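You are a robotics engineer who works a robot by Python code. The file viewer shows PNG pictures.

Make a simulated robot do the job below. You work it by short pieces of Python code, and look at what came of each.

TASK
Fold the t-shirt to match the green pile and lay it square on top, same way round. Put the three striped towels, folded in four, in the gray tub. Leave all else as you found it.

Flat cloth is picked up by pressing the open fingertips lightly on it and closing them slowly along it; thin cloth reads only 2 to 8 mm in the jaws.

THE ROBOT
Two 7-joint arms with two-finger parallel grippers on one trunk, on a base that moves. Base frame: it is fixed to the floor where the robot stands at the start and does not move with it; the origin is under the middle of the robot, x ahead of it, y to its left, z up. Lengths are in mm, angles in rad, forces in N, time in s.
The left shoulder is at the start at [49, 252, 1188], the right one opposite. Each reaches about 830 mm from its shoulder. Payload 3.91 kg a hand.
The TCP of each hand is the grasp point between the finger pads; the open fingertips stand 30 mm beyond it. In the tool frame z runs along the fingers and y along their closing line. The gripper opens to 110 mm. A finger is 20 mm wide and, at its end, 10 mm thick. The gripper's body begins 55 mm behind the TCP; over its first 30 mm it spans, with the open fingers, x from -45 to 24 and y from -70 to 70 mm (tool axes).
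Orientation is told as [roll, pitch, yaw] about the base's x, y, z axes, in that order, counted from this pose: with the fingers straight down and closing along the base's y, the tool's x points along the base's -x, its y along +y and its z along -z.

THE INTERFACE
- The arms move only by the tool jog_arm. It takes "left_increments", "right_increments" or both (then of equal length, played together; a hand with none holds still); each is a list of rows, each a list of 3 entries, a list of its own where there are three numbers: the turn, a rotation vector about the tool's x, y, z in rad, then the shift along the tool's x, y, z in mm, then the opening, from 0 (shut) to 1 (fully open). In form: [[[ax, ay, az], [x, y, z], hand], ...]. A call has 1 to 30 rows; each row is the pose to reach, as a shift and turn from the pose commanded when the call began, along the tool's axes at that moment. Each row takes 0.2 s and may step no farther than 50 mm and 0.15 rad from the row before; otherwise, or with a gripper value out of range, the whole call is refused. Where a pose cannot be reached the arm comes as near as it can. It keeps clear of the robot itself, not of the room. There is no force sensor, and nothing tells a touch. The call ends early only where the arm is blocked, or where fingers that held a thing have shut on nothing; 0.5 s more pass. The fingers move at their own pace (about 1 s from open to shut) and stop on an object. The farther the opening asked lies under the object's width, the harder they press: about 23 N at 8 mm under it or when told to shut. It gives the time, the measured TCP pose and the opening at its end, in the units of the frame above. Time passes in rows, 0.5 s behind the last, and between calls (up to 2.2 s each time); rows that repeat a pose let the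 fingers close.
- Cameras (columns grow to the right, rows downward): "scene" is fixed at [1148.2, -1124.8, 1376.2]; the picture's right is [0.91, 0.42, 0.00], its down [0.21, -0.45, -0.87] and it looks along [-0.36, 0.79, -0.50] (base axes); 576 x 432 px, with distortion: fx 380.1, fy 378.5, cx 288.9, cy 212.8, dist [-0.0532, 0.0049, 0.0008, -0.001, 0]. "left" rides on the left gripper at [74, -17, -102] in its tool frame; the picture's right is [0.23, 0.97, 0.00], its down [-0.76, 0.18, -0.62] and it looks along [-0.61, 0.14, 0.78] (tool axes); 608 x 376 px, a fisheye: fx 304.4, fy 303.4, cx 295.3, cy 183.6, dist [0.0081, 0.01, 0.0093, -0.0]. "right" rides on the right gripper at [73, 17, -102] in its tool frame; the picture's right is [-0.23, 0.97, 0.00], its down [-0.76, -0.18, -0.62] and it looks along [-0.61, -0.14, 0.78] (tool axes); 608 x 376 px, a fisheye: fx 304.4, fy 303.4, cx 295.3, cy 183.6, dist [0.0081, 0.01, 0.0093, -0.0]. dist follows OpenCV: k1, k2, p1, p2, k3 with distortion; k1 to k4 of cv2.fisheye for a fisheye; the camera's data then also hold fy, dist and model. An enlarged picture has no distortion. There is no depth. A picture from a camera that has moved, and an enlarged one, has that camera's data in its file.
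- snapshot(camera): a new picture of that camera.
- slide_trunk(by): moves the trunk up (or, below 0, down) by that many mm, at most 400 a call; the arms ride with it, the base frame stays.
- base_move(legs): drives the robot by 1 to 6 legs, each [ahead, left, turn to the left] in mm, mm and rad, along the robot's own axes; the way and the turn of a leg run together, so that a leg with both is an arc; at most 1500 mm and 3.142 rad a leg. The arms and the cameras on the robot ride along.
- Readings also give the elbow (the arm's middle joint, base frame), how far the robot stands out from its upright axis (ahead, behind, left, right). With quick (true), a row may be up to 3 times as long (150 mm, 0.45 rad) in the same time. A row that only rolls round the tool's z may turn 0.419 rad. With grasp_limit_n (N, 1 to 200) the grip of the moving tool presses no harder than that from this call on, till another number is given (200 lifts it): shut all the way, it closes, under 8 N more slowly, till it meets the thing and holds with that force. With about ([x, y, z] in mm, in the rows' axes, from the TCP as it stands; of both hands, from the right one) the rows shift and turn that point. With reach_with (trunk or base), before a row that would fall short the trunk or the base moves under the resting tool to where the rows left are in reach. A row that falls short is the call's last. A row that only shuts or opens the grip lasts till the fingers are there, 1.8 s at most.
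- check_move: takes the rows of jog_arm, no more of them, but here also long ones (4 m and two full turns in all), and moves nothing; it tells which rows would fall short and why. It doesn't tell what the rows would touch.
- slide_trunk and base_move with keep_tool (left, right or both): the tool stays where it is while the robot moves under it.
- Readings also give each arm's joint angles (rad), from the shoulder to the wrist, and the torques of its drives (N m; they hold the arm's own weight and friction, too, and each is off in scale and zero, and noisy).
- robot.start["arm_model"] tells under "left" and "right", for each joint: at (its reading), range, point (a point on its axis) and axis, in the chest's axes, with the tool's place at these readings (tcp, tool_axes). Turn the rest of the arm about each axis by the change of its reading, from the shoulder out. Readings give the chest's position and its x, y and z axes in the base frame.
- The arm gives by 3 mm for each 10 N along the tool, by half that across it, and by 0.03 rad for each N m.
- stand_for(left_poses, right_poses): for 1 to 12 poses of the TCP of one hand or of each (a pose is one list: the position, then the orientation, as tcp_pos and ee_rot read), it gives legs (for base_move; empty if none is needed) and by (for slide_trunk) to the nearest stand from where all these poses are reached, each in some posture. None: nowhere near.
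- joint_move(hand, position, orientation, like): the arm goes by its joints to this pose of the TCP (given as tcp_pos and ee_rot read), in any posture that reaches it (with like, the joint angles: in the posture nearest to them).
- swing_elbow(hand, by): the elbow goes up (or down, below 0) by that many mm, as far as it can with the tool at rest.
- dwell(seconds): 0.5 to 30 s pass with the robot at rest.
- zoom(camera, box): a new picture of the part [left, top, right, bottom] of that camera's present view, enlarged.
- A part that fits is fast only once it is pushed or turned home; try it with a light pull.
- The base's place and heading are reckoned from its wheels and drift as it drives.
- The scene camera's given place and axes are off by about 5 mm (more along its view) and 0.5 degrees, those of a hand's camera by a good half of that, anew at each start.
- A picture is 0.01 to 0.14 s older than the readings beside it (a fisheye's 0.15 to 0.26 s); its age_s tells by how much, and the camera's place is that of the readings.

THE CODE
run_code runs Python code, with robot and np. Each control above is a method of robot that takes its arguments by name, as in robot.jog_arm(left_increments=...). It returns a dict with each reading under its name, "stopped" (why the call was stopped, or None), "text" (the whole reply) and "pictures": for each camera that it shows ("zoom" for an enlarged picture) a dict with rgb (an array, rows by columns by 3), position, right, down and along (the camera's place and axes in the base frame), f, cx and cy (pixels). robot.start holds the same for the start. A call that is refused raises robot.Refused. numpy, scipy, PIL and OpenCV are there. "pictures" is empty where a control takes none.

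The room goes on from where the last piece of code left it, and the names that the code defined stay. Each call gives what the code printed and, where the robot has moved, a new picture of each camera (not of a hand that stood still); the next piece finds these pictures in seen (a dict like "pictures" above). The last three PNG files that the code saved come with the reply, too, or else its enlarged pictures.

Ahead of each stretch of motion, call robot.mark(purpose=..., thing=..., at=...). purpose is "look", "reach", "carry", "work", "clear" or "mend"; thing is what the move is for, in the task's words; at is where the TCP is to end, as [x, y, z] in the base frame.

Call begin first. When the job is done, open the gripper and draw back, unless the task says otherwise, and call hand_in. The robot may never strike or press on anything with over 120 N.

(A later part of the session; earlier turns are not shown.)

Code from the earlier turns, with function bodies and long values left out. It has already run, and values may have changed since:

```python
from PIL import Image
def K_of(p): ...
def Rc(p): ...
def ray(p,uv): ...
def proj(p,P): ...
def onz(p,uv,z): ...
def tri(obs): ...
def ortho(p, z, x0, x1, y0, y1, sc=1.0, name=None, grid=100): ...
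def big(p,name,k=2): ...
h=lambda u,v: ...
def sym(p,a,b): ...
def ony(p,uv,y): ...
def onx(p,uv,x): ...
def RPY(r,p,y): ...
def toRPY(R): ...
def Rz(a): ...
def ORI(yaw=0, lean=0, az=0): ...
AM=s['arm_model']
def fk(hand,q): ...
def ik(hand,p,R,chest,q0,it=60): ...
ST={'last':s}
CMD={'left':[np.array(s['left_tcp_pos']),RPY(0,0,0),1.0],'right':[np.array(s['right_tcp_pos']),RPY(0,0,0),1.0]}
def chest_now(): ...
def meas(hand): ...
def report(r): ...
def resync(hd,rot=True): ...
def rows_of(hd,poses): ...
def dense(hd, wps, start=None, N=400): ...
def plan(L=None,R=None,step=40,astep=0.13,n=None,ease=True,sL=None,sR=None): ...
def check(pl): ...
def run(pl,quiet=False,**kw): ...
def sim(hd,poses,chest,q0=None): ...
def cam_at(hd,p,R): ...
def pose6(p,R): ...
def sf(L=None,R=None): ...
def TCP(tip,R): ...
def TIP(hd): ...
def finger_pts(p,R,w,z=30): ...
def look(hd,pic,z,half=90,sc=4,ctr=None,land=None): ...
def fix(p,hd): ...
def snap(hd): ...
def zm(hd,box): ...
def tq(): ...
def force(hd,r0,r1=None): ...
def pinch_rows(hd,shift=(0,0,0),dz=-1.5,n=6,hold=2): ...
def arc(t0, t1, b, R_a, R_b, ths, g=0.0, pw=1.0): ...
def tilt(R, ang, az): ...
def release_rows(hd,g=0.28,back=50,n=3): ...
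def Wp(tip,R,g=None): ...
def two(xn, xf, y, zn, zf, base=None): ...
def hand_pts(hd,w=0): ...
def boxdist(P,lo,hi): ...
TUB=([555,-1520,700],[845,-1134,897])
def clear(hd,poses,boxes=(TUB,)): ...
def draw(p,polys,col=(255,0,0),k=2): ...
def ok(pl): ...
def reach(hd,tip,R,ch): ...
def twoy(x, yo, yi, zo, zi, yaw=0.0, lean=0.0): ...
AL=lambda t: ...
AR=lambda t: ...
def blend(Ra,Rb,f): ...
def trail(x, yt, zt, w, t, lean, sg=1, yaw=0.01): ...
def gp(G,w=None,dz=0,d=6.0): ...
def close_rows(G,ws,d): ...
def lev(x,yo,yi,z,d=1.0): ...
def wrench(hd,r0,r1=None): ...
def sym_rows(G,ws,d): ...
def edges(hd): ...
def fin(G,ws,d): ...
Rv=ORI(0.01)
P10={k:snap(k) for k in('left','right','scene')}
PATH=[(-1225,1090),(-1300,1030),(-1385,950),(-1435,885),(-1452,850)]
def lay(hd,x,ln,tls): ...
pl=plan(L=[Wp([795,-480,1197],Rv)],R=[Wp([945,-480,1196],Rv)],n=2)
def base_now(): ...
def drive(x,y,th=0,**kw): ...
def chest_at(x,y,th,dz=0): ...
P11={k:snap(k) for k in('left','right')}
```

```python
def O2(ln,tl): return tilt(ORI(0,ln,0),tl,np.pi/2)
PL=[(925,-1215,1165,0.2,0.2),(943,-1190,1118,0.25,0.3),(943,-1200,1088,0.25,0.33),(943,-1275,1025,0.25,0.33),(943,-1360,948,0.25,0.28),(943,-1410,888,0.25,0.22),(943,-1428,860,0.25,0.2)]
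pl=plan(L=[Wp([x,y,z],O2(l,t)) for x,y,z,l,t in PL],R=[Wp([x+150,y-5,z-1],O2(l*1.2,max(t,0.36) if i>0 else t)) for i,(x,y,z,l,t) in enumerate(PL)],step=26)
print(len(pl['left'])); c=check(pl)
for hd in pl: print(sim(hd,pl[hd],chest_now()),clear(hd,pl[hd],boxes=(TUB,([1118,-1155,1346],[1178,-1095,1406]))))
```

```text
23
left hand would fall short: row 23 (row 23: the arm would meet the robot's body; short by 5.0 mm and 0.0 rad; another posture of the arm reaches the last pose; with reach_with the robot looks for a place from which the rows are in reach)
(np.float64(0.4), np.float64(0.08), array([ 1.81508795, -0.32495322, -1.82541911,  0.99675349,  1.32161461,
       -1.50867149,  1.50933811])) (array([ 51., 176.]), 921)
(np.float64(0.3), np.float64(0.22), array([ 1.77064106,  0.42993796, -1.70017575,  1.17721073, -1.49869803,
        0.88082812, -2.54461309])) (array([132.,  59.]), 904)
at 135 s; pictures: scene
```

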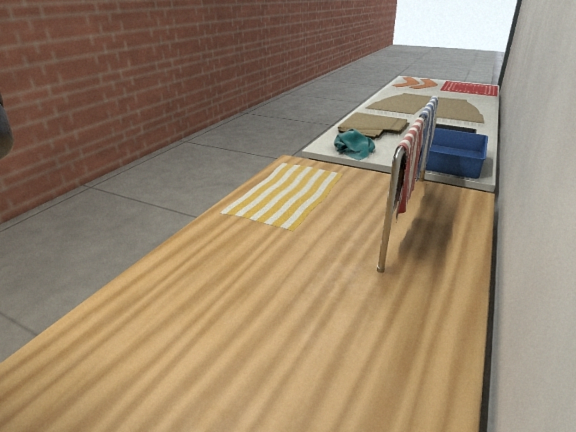

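```python
for tl_end,ln in((0.1,0.3),(0.0,0.3),(0.0,0.4)):
    PL2=[(925,-1215,1165,0.2,0.2),(943,-1190,1118,0.25,0.3),(943,-1200,1088,0.25,0.33),(943,-1275,1025,0.25,0.33),(943,-1360,948,ln,0.22),(943,-1410,888,ln,tl_end+0.05),(943,-1445,852,ln,tl_end)]
    for ex in ([],[(943,-1490,852,ln,tl_end-0.15)],[(943,-1490,852,ln,tl_end-0.15),(943,-1560,852,ln,tl_end-0.4)]):
        pl=plan(L=[Wp([x,y,z],O2(l,t)) for x,y,z,l,t in PL2+ex],R=[Wp([x+150,y-5,z-1],O2(max(l,0.3),max(t,0.36) if 0<i<7 else t)) for i,(x,y,z,l,t) in enumerate(PL2+ex)],step=32)
        print(tl_end,ln,len(ex),len(pl['left']),end=' '); check(pl)
```

```text
0.1 0.3 0 19 every row is in reach
0.1 0.3 1 23 left hand would fall short: row 22, 23 (row 22: the arm would meet the robot's body; short by 18.0 mm and 0.07 rad; no clear posture reaches the last pose from here; it does with the base 100.0 mm ahead and 0.0 to the left; it does with the tool turned by [-0.244, 0.0, -0.07] rad about the base axes; with reach_with the robot looks for a place from which the rows are in reach)
0.1 0.3 2 25 left hand would fall short: row 22, 23, 24, 25 (row 22: the arm would meet the robot's body; short by 19.0 mm and 0.07 rad; no clear posture reaches the last pose from here; it does with the base 0.0 mm ahead and -100.0 to the left; it does with the tool turned by [-0.244, -0.017, -0.07] rad about the base axes; with reach_with the robot looks for a place from which the rows are in reach)
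0.0 0.3 0 19 every row is in reach
0.0 0.3 1 23 every row is in reach
0.0 0.3 2 25 left hand would fall short: row 24, 25 (row 24: the arm would meet the robot's body; short by 19.0 mm and 0.07 rad; no clear posture reaches the last pose from here; it does with the base 100.0 mm ahead and 0.0 to the left; it does with the tool turned by [-0.244, -0.035, -0.07] rad about the base axes; with reach_with the robot looks for a place from which the rows are in reach)
0.0 0.4 0 19 every row is in reach
0.0 0.4 1 23 every row is in reach
0.0 0.4 2 25 left hand would fall short: row 24, 25 (row 24: the arm would meet the robot's body; short by 9.0 mm and 0.035 rad; no clear posture reaches the last pose from here; it does with the base 100.0 mm ahead and 0.0 to the left; it does with the tool turned by [-0.244, -0.035, -0.087] rad about the base axes; with reach_with the robot looks for a place from which the rows are in reach)
at 135 s; pictures: scene
```

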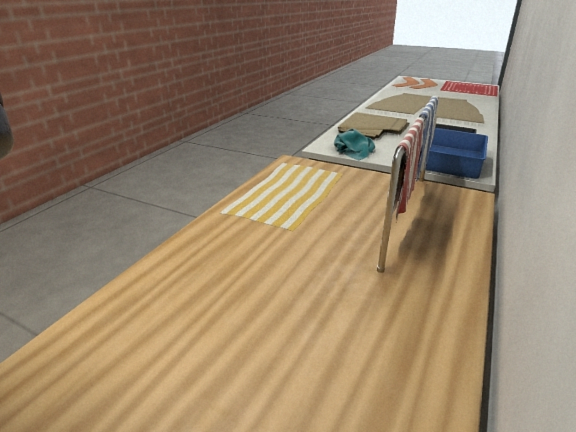

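```python
PL=[(925,-1215,1165,0.2,0.2),(943,-1190,1118,0.25,0.3),(943,-1200,1088,0.25,0.33),(943,-1275,1025,0.25,0.33),(943,-1360,948,0.27,0.25),(943,-1410,888,0.28,0.17),(943,-1428,862,0.28,0.14)]
pl=plan(L=[Wp([x,y,z],O2(l,t)) for x,y,z,l,t in PL],R=[Wp([x+150,y-5,z-1],O2(l*1.1,max(t,0.33) if i>0 else t)) for i,(x,y,z,l,t) in enumerate(PL)],step=26)
ok(pl)
robot.mark(purpose='carry',thing='t-shirt',at=pl['right'][-1][0].tolist())
r=run(pl); tq()
P12={k:snap(k) for k in('left','right')}
Image.fromarray(np.hstack([ortho(P12[k],835,850,1250,-1600,-1100,1.4,grid=50) for k in('left','right')])).save('o1.png')
big(P12['left'],'o2.png'); big(P12['right'],'o3.png')
```

```text
every row is in reach
left [  934.2 -1432.4   891.1] rpy [0.148, -0.276, -0.039] w 9.0 | off [-0.5 -0.4  0.6] [0.002 0.001 0.002] q [ 1.88 -0.29 -1.9   1.09  1.38 -1.41  1.59]
right [ 1084.4 -1443.8   889. ] rpy [0.34, -0.294, -0.106] w 9.3 | off [ 0.5 -1.5  1. ] [-0.005 -0.003 -0.005] q [ 1.8   0.42 -1.74  1.19 -1.52  0.87 -2.5 ]
t 140.5 base [467.2, -1237.7, -0.162] chest [499.0, -1240.5, 1196.2] pitch 0.367
left tq [15.35, -0.45, 6.96, -0.81, 0.02, 0.23, 0.1] tip [  942.5 -1428.3   862.6]
right tq [20.45, 0.17, 7.14, -1.1, -0.23, -0.59, -0.09] tip [ 1093.6 -1434.7   861.9]
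at 141 s; pictures: scene, right, left, o1.png, o2.png, o3.png
```

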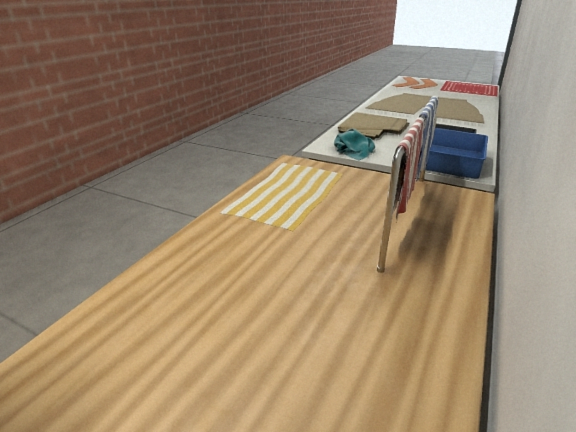

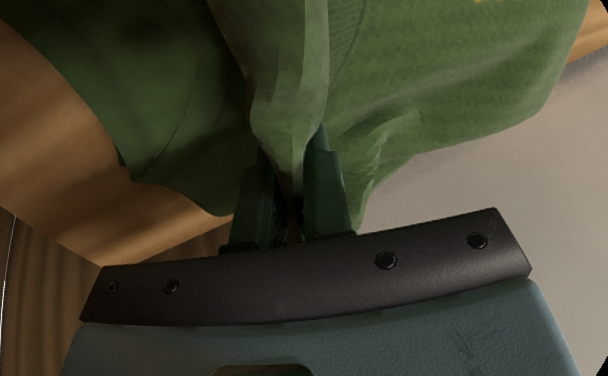

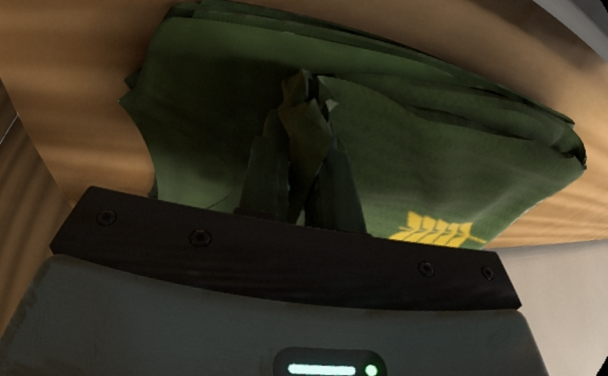

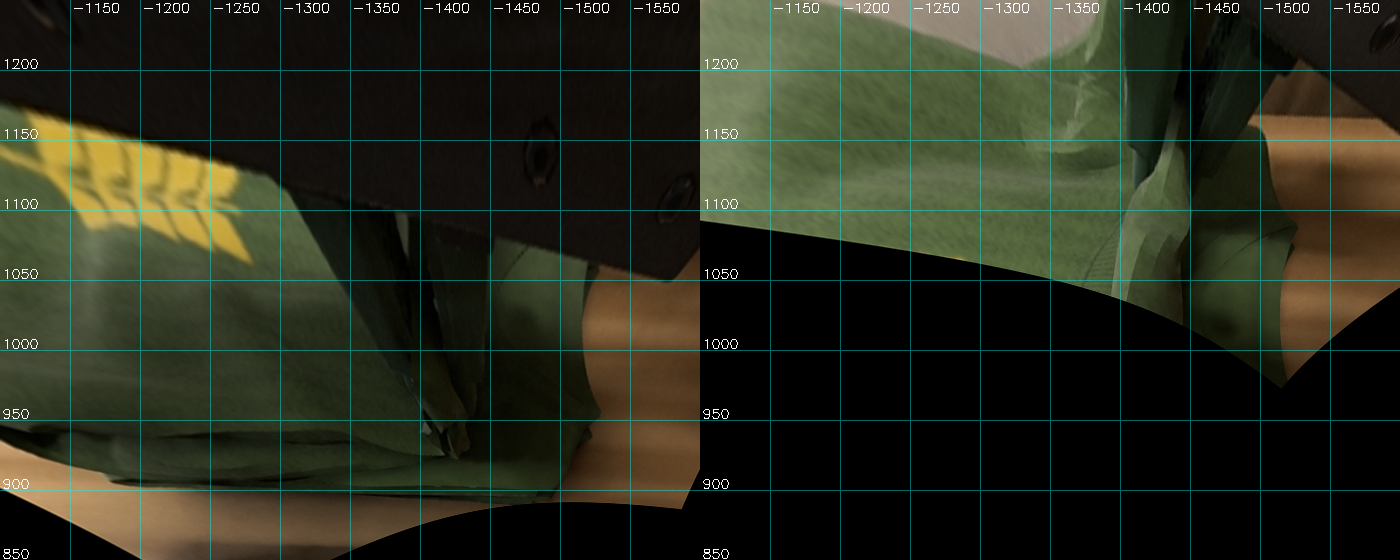

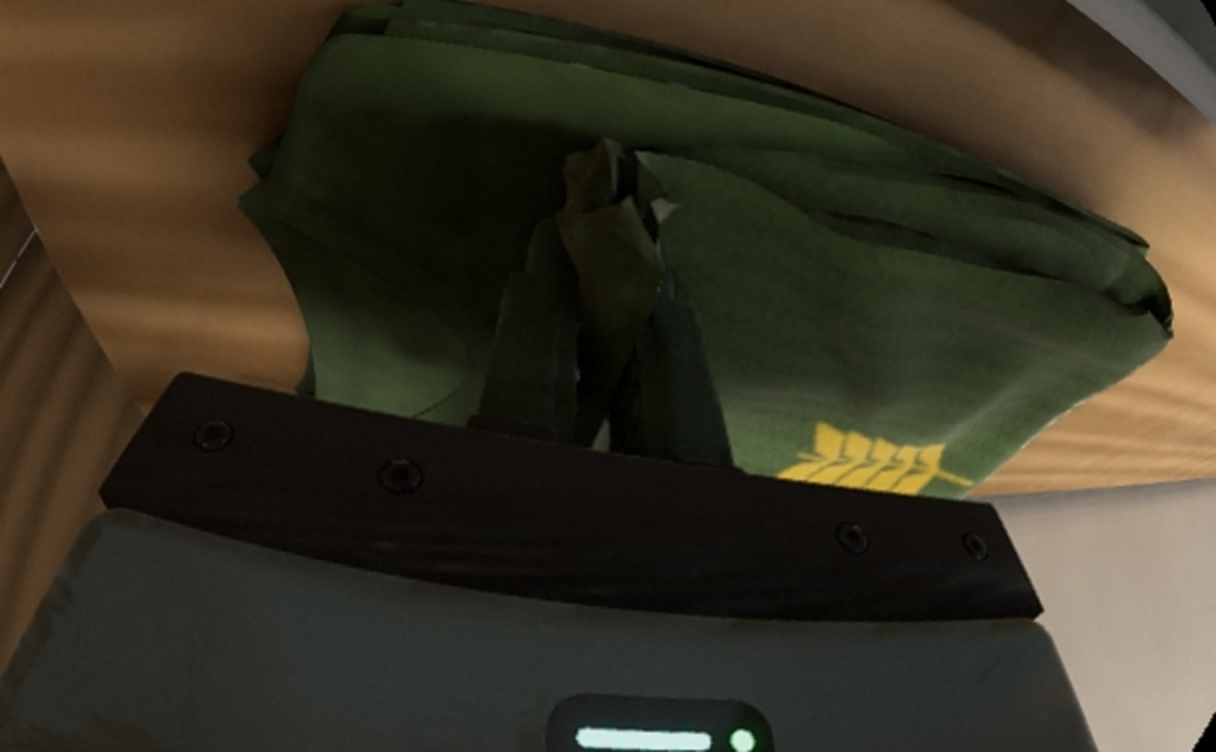

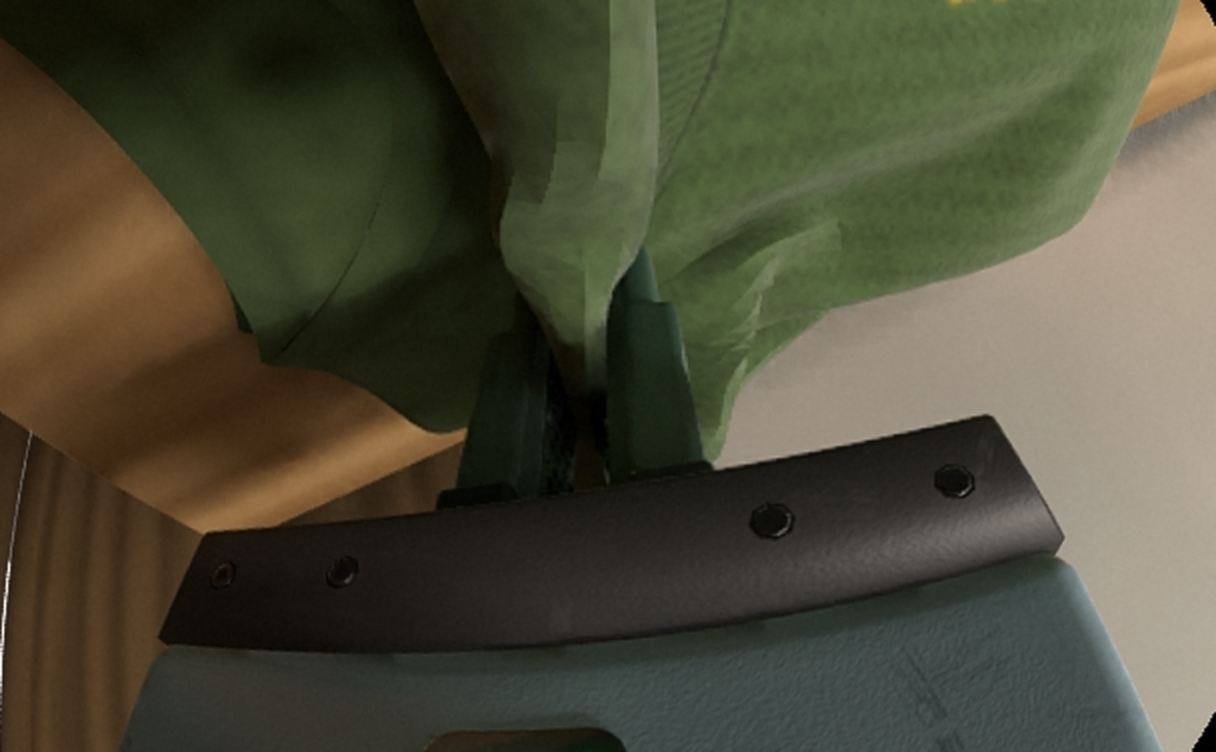

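```python
zl=zm('left',[470,70,608,208]); big(zl,'o1.png',2)
print(P12['left']['position'],P12['right']['position'])
for uv in[(574,123),(573,128),(585,150),(586,166),(560,148)]:
    print(uv,onx(P12['left'],uv,903).round(),onx(P12['left'],uv,915).round())
for uv in[(541,112),(570,60),(590,5)]: print(uv,onz(P12['right'],uv,850).round(),onz(P12['right'],uv,860).round())
```

```text
[  836.4833 -1459.9149   968.7765] [  979.91367 -1448.63047   963.37467]
(574, 123) [[  903. -1192.   841.]] [[  915. -1144.   818.]]
(573, 128) [[  903. -1205.   850.]] [[  915. -1159.   829.]]
(585, 150) [[  903. -1213.   874.]] [[  915. -1168.   857.]]
(586, 166) [[  903. -1234.   892.]] [[  915. -1194.   878.]]
(560, 148) [[  903. -1264.   881.]] [[  915. -1229.   865.]]
(541, 112) [[ 1228. -1135.   850.]] [[ 1207. -1163.   860.]]
(570, 60) [[ 1155. -1119.   850.]] [[ 1140. -1148.   860.]]
(590, 5) [[ 1088. -1125.   850.]] [[ 1078. -1154.   860.]]
at 141 s; pictures: o1.png
```

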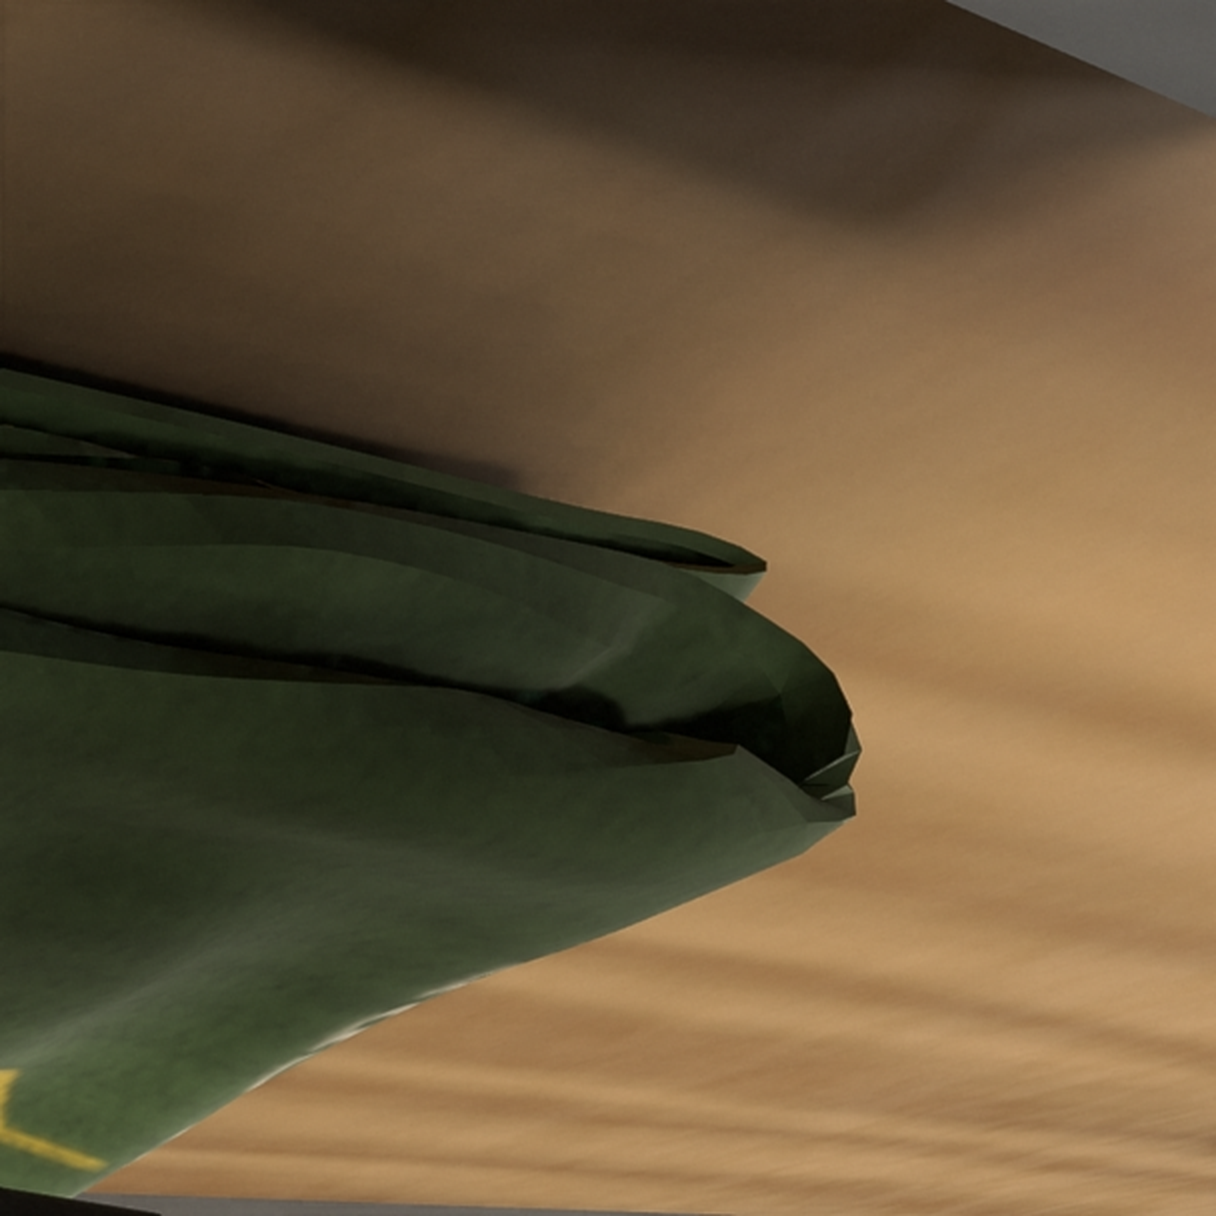

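```python
for hd in CMD: resync(hd,rot=False)
def tr2(x,yt,zt,w,t,lean): return trail(x,yt,zt,w,t,lean,sg=-1,yaw=0.0)
pl={'left':[tr2(943,-1430,860,9,0.14,0.28)[:2]+(0.0,),tr2(943,-1433,860,25,0.08,0.28),tr2(943,-1435,861,45,0.0,0.28),tr2(943,-1437,861,65,-0.08,0.28)],
    'right':[tr2(1093,-1436,860,9,0.33,0.3)[:2]+(0.0,),tr2(1093,-1439,861,25,0.22,0.3),tr2(1093,-1441,861,45,0.1,0.3),tr2(1093,-1443,861,65,-0.02,0.3)]}
ok(pl)
robot.mark(purpose='clear',thing='t-shirt',at=pl['right'][-1][0].tolist())
r=run(pl); tq()
Image.fromarray(np.hstack([zm('left',[170,20,420,270])['rgb'],zm('right',[170,20,420,270])['rgb']])).save('o2.png')
```

```text
every row is in reach
left [  934.6 -1467.3   892.5] rpy [-0.084, -0.277, 0.026] w 64.8 | off [-0.1 -0.2  0.2] [-0.001  0.002  0.003] q [ 1.65 -0.23 -1.57  1.13  1.01 -1.43  1.57]
right [ 1084.2 -1474.9   890.3] rpy [-0.028, -0.302, 0.005] w 65.1 | off [ 0.1  0.  -0. ] [-0.007 -0.002 -0.003] q [ 1.9   0.35 -1.9   1.2  -1.72  1.03 -2.36]
t 142.5 base [467.2, -1237.7, -0.162] chest [499.2, -1240.6, 1195.5] pitch 0.369
left tq [16.2, -2.37, 7.69, 1.46, -0.18, 0.15, 0.05] tip [  942.8 -1469.6   863.7]
right tq [20.57, 0.96, 6.47, -1.19, -0.18, -0.12, -0.15] tip [ 1093.1 -1475.7   861.7]
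at 143 s; pictures: scene, right, left, o2.png
```

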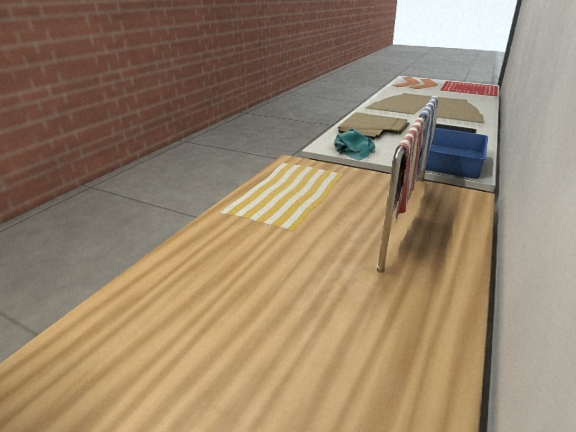

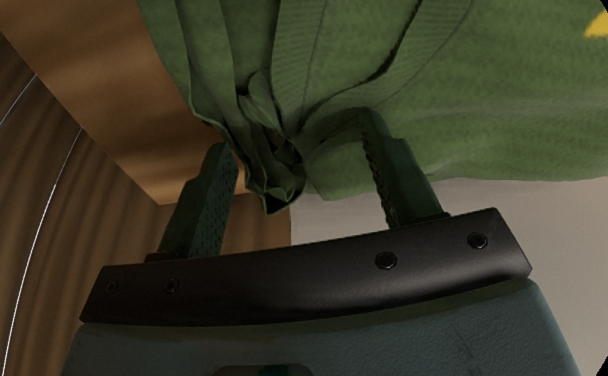

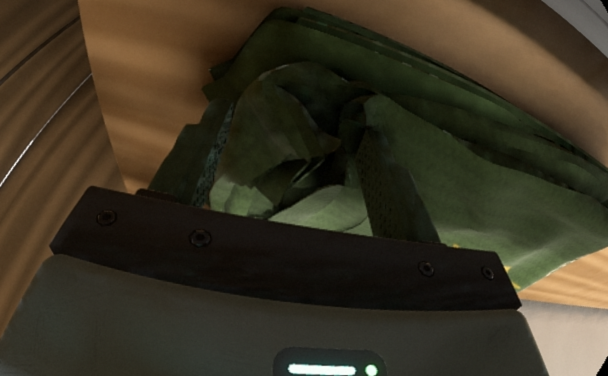

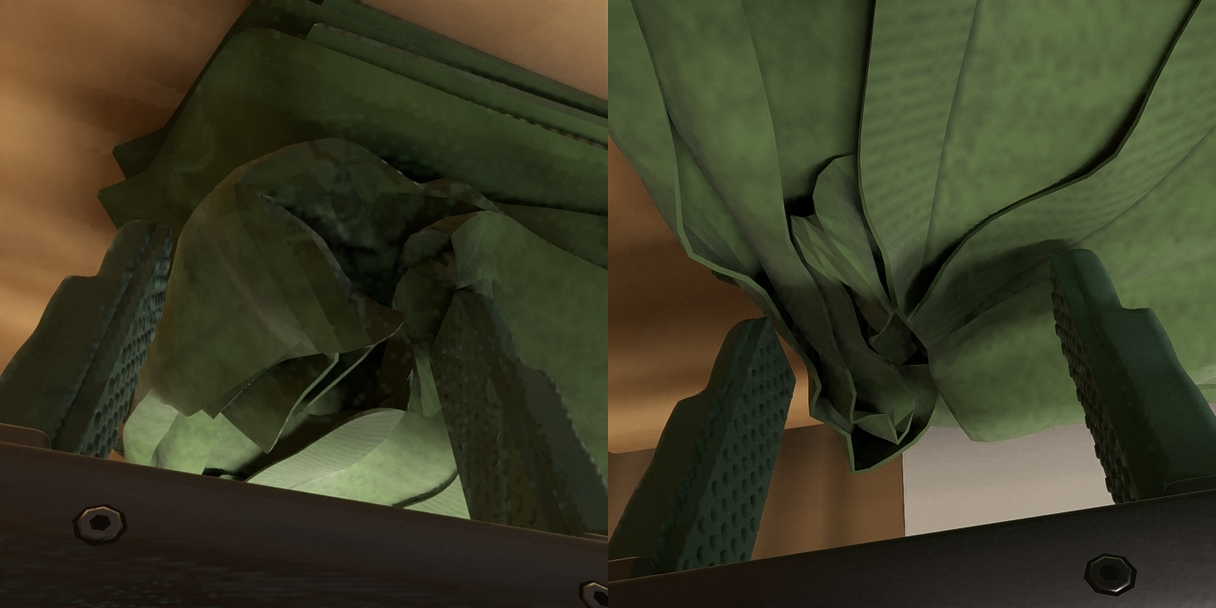

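```python
print(TIP('left'),TIP('right'))
pl_=snap('left');pr_=snap('right')
big(pl_,'a.png',2);big(pr_,'b.png',2)
```

```text
[  942.83788265 -1469.6036553    863.74534017] [ 1093.12349901 -1475.69528288   861.6689209 ]
at 143 s; pictures: a.png, b.png
```

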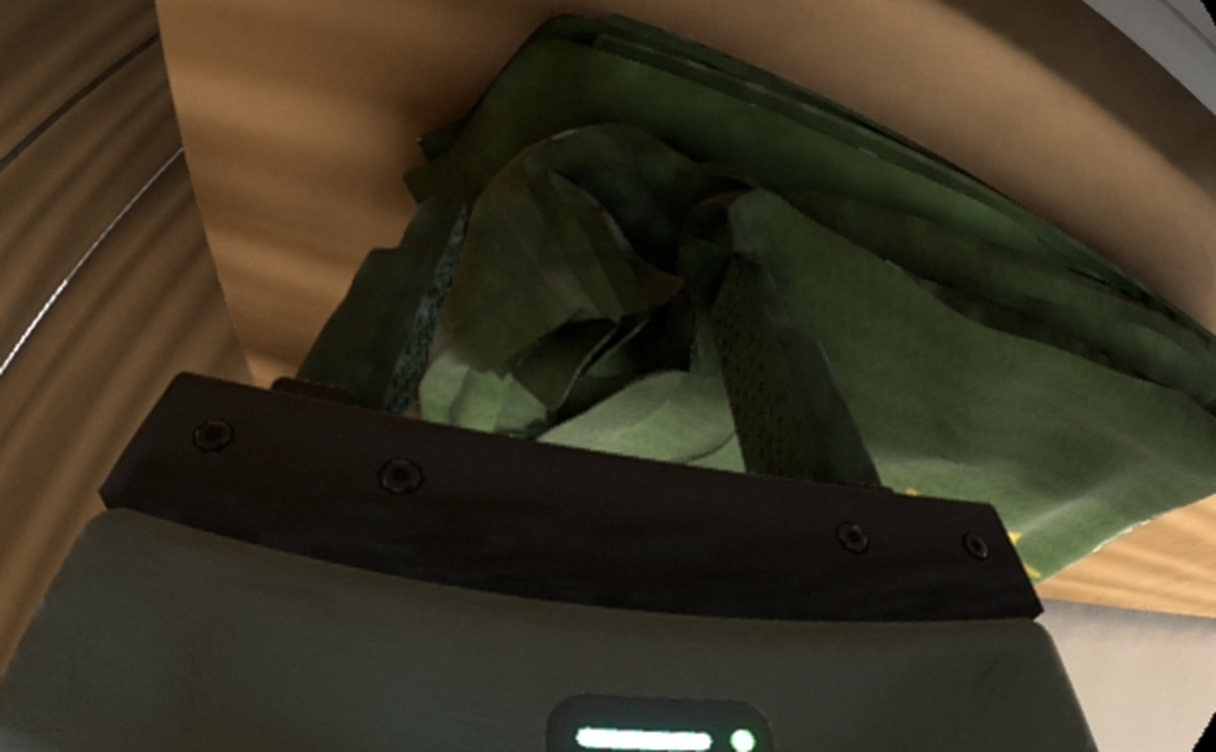

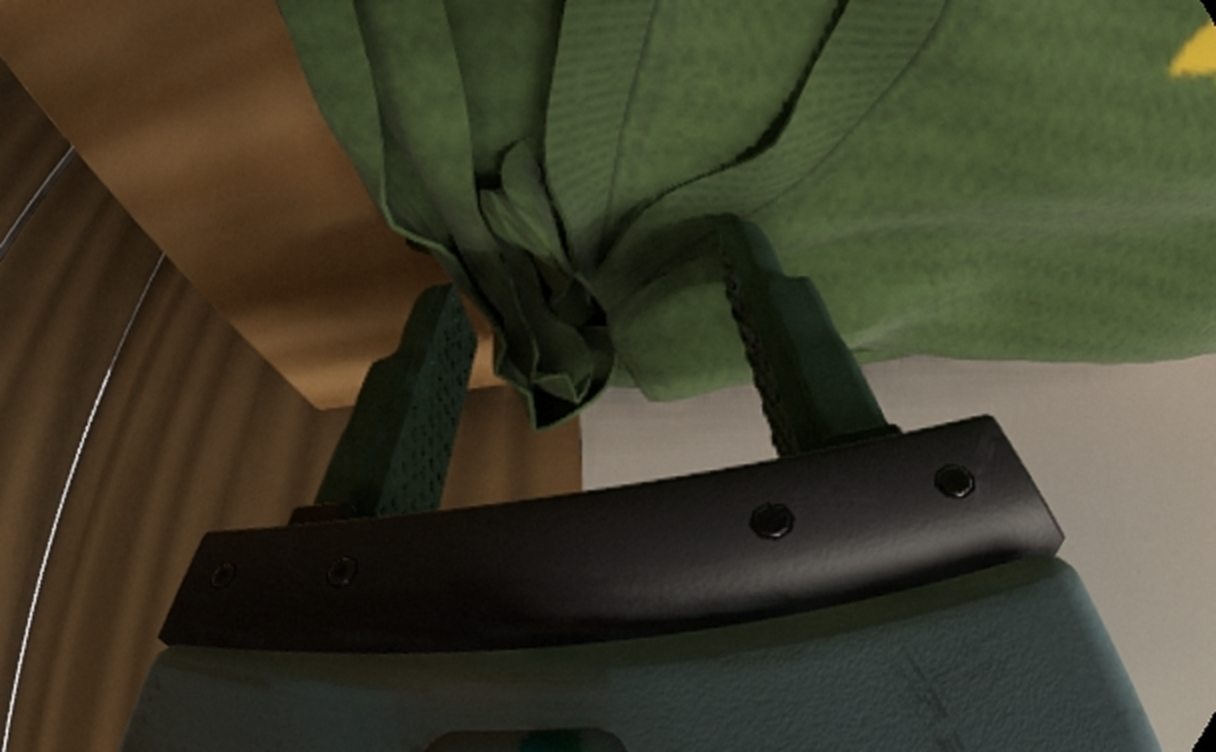

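```python
print(edges('left'),edges('right'))
L=[tr2(943,-1455,857,80,-0.2,0.28),tr2(943,-1490,856,85,-0.38,0.28)]
R=[tr2(1093,-1458,854,80,-0.15,0.3),tr2(1093,-1490,853,85,-0.3,0.3)]
pl=plan(L=L,R=R,step=16,astep=0.08)
print(len(pl['left'])); ok(pl)
robot.mark(purpose='work',thing='t-shirt',at=[float(v) for v in L[-1][0]])
r0=ST['last']; r=run(pl)
print(edges('left'),edges('right'),force('left',r0),force('right',r0))
pl_=snap('left');pr_=snap('right')
big(pl_,'a.png',2);big(pr_,'b.png',2)
```

```text
[(-1507, 863.6), (-1432, 857.6)] [(-1513, 859.6), (-1438, 857.6)]
5
every row is in reach
left [  934.8 -1518.8   898.5] rpy [-0.398, -0.26, 0.11] w 85.2 | off [ 0.1 -0.  -0. ] [-0.004 -0.001  0.003] q [ 1.6  -0.23 -1.51  1.13  0.93 -1.17  1.63]
right [ 1084.8 -1523.    892.5] rpy [-0.316, -0.286, 0.085] w 84.3 | off [ 0.7 -0.9 -0.4] [-0.003 -0.    -0.007] q [ 1.95  0.32 -2.01  1.18 -1.84  1.16 -2.33]
t 145.2 base [467.2, -1237.8, -0.162] chest [499.3, -1240.7, 1195.4] pitch 0.369
[(-1574, 885.2), (-1485, 849.5)] [(-1577, 874.9), (-1487, 846.8)] [ 0.1  1.  -0.5] [-1.6  1.1  1.8]
at 145 s; pictures: scene, right, left, a.png, b.png
```

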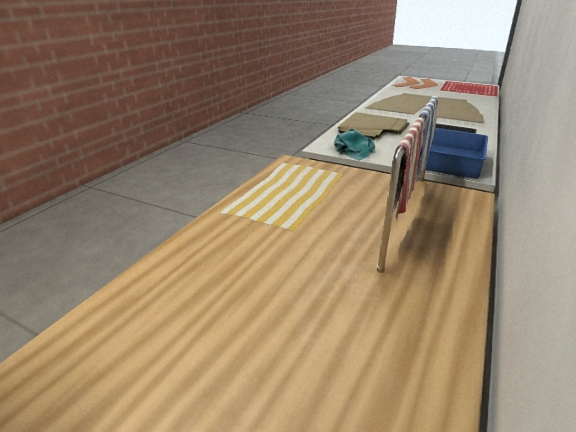

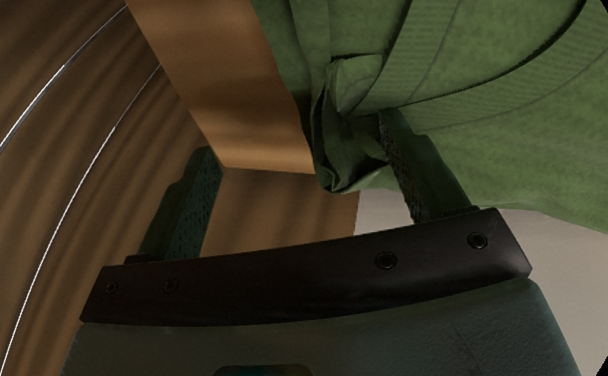

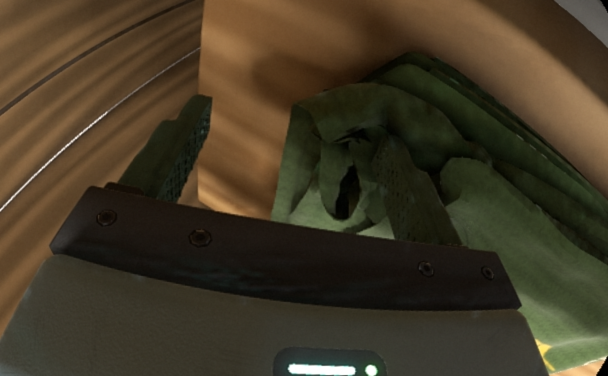

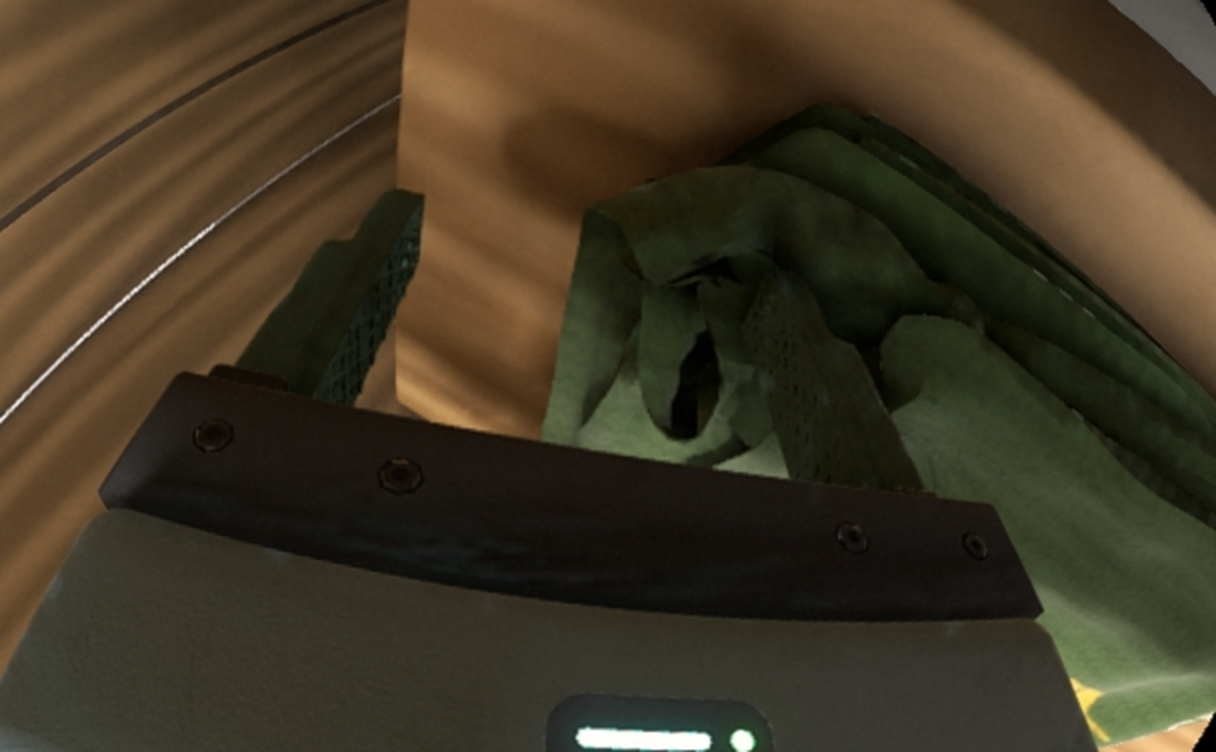

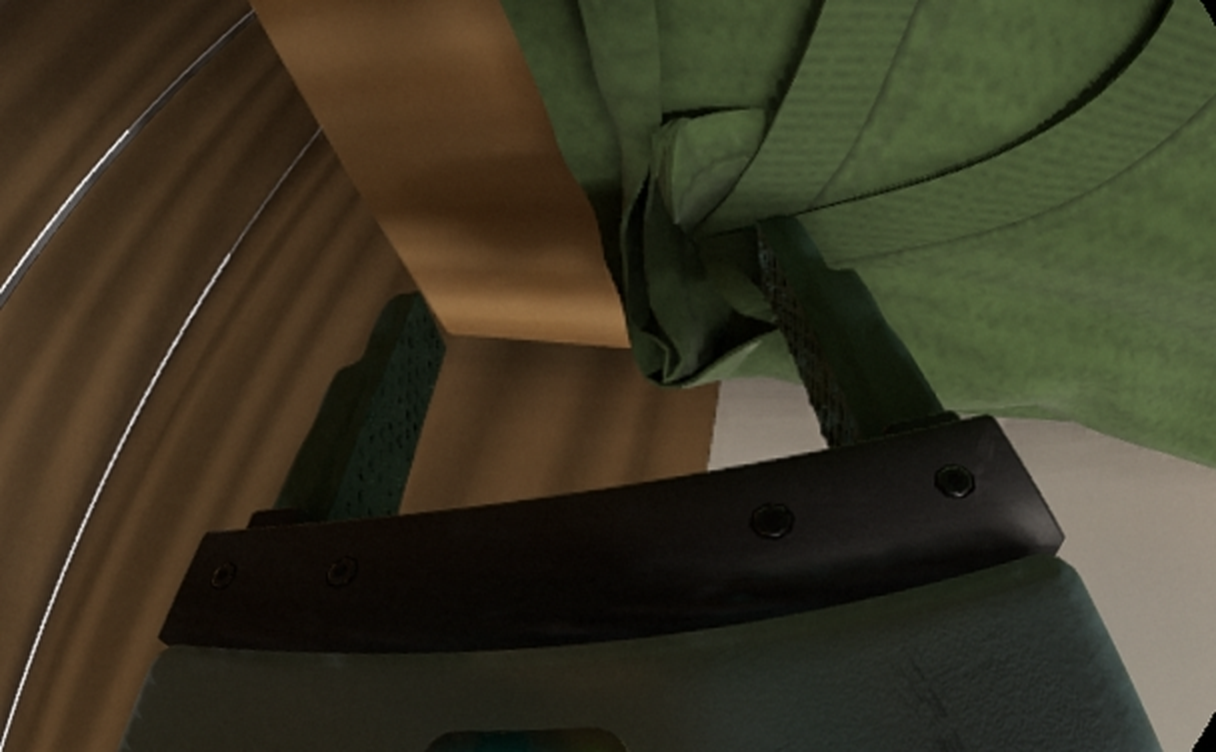

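```python
L=[tr2(943,-1503,864,85,-0.43,0.28),tr2(943,-1550,864,85,-0.58,0.28)]
R=[tr2(1093,-1503,860,85,-0.32,0.3),tr2(1093,-1552,859,85,-0.35,0.3)]
pl=plan(L=L,R=R,step=18,astep=0.08)
print(len(pl['left'])); ok(pl)
robot.mark(purpose='work',thing='t-shirt',at=[float(v) for v in L[-1][0]])
r0=ST['last']; r=run(pl)
print(edges('left'),edges('right'),force('left',r0),force('right',r0))
pl_=snap('left');pr_=snap('right')
big(pl_,'a.png',2);big(pr_,'b.png',2)
```

```text
5
every row is in reach
left [  934.1 -1569.5   911.2] rpy [-0.601, -0.236, 0.155] w 85.2 | off [-0.6  0.2 -0.2] [-0.002 -0.003 -0.002] q [ 1.56 -0.3  -1.45  1.02  0.87 -0.98  1.63]
right [ 1084.  -1583.5   900.1] rpy [-0.372, -0.279, 0.103] w 84.3 | off [-0.1 -1.4 -0.4] [-0.007  0.002 -0.005] q [ 1.98  0.41 -2.04  1.19 -1.87  1.14 -2.41]
t 146.8 base [467.2, -1237.8, -0.162] chest [499.4, -1240.6, 1195.4] pitch 0.369
[(-1625, 908.2), (-1546, 855.9)] [(-1638, 885.2), (-1549, 852.3)] [0.4 2.1 1.2] [ 0.7 -0.9 -1. ]
at 147 s; pictures: scene, right, left, a.png, b.png
```

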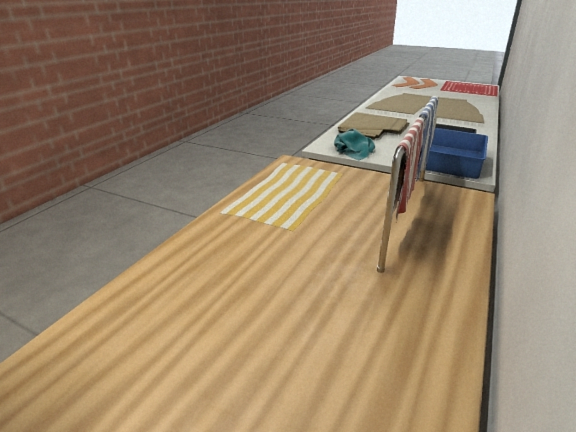

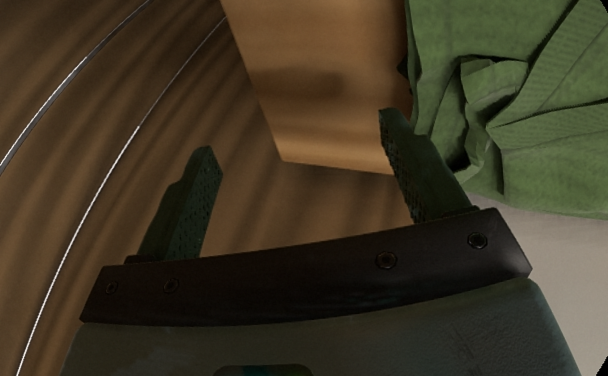

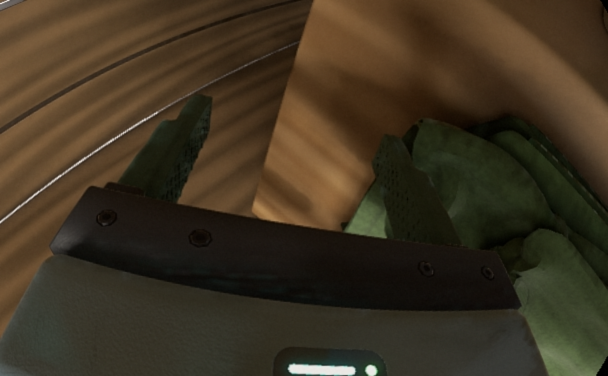

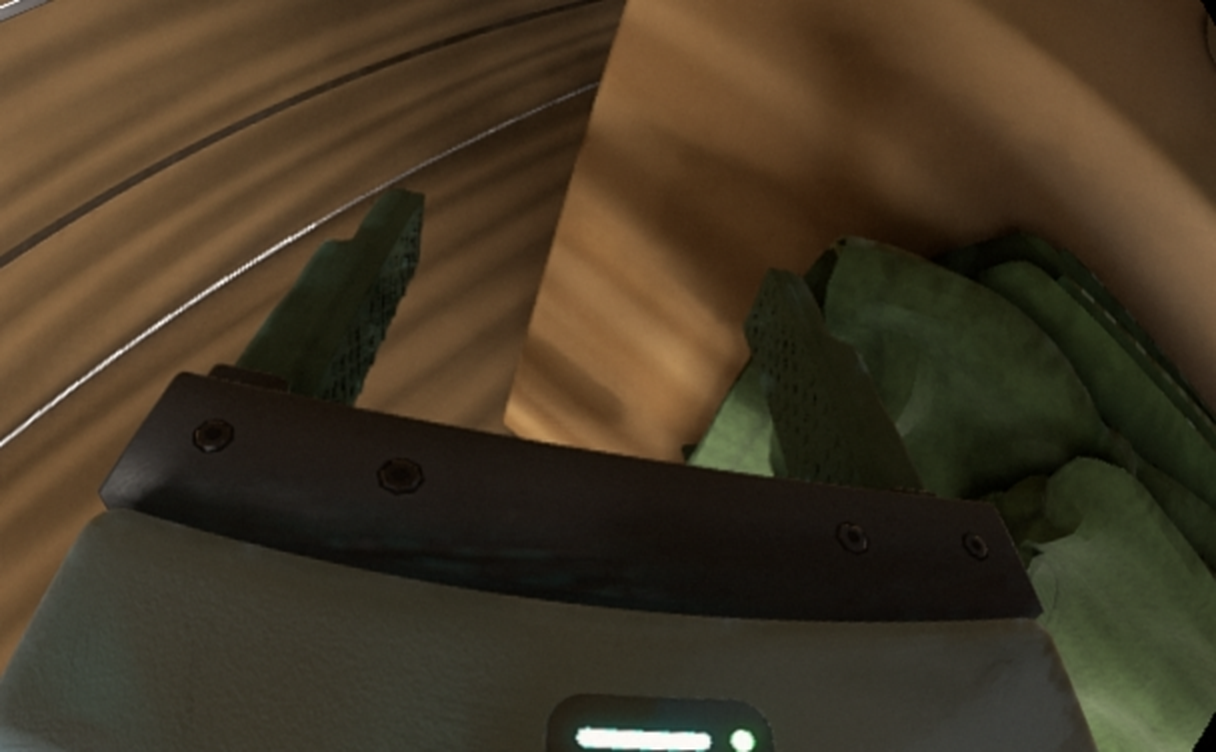

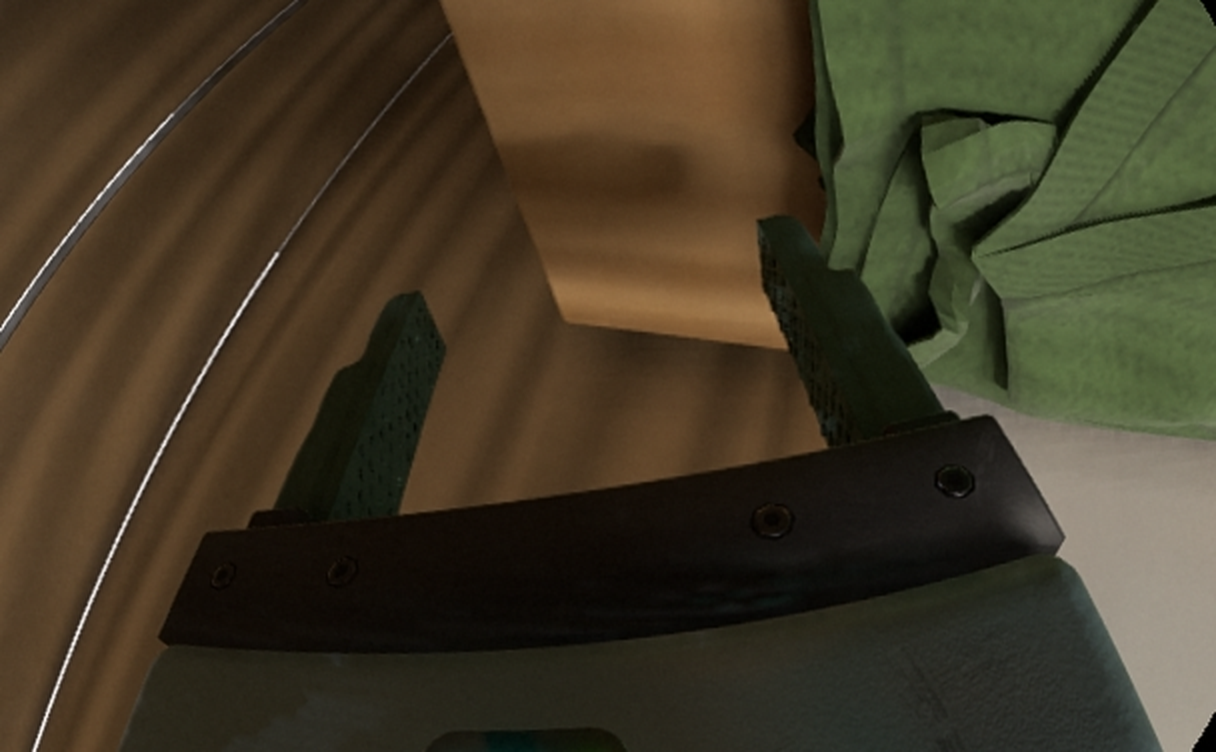

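```python
pL,RL,_=CMD['left']; pR,RR,_=CMD['right']
L=[(pL+[0,15,55],RL,0.6),Wp([900,-1400,1000],O2(0.05,-0.2),0.4),Wp([890,-1300,1030],O2(-0.1,0),0.35)]
R=[(pR+[0,10,55],RR,0.6),Wp([1040,-1530,990],O2(0.05,0),0.4),Wp([1010,-1500,1030],O2(-0.15,0.05),0.35)]
pl=plan(L=L,R=R,step=45,astep=0.14)
print(len(pl['left'])); ok(pl)
robot.mark(purpose='clear',thing='t-shirt',at=[float(v) for v in L[-1][0]])
r=run(pl)
pl_=snap('left');pr_=snap('right')
a=ortho(pl_,848,840,1240,-1600,-1120,2,grid=50); b=ortho(pr_,848,840,1240,-1600,-1120,2,grid=50)
Image.fromarray(a).save('a.png');Image.fromarray(b).save('b.png')
```

```text
9
every row is in reach
left [  893.4 -1299.8  1059.9] rpy [0.0, 0.101, 0.002] w 39.4 | off [0.4 0.2 0. ] [-0.     0.001  0.002] q [ 1.92  0.24 -1.37  1.68  1.68 -1.76  1.62]
right [ 1013.8 -1501.6  1059.5] rpy [0.045, 0.15, 0.007] w 38.1 | off [-0.7 -0.1 -0.1] [-0.006  0.     0.   ] q [ 2.16  0.42 -1.79  1.16 -1.22  1.64 -2.58]
t 149.1 base [467.2, -1237.8, -0.162] chest [498.8, -1240.8, 1196.5] pitch 0.366
at 149 s; pictures: scene, right, left, a.png, b.png
```

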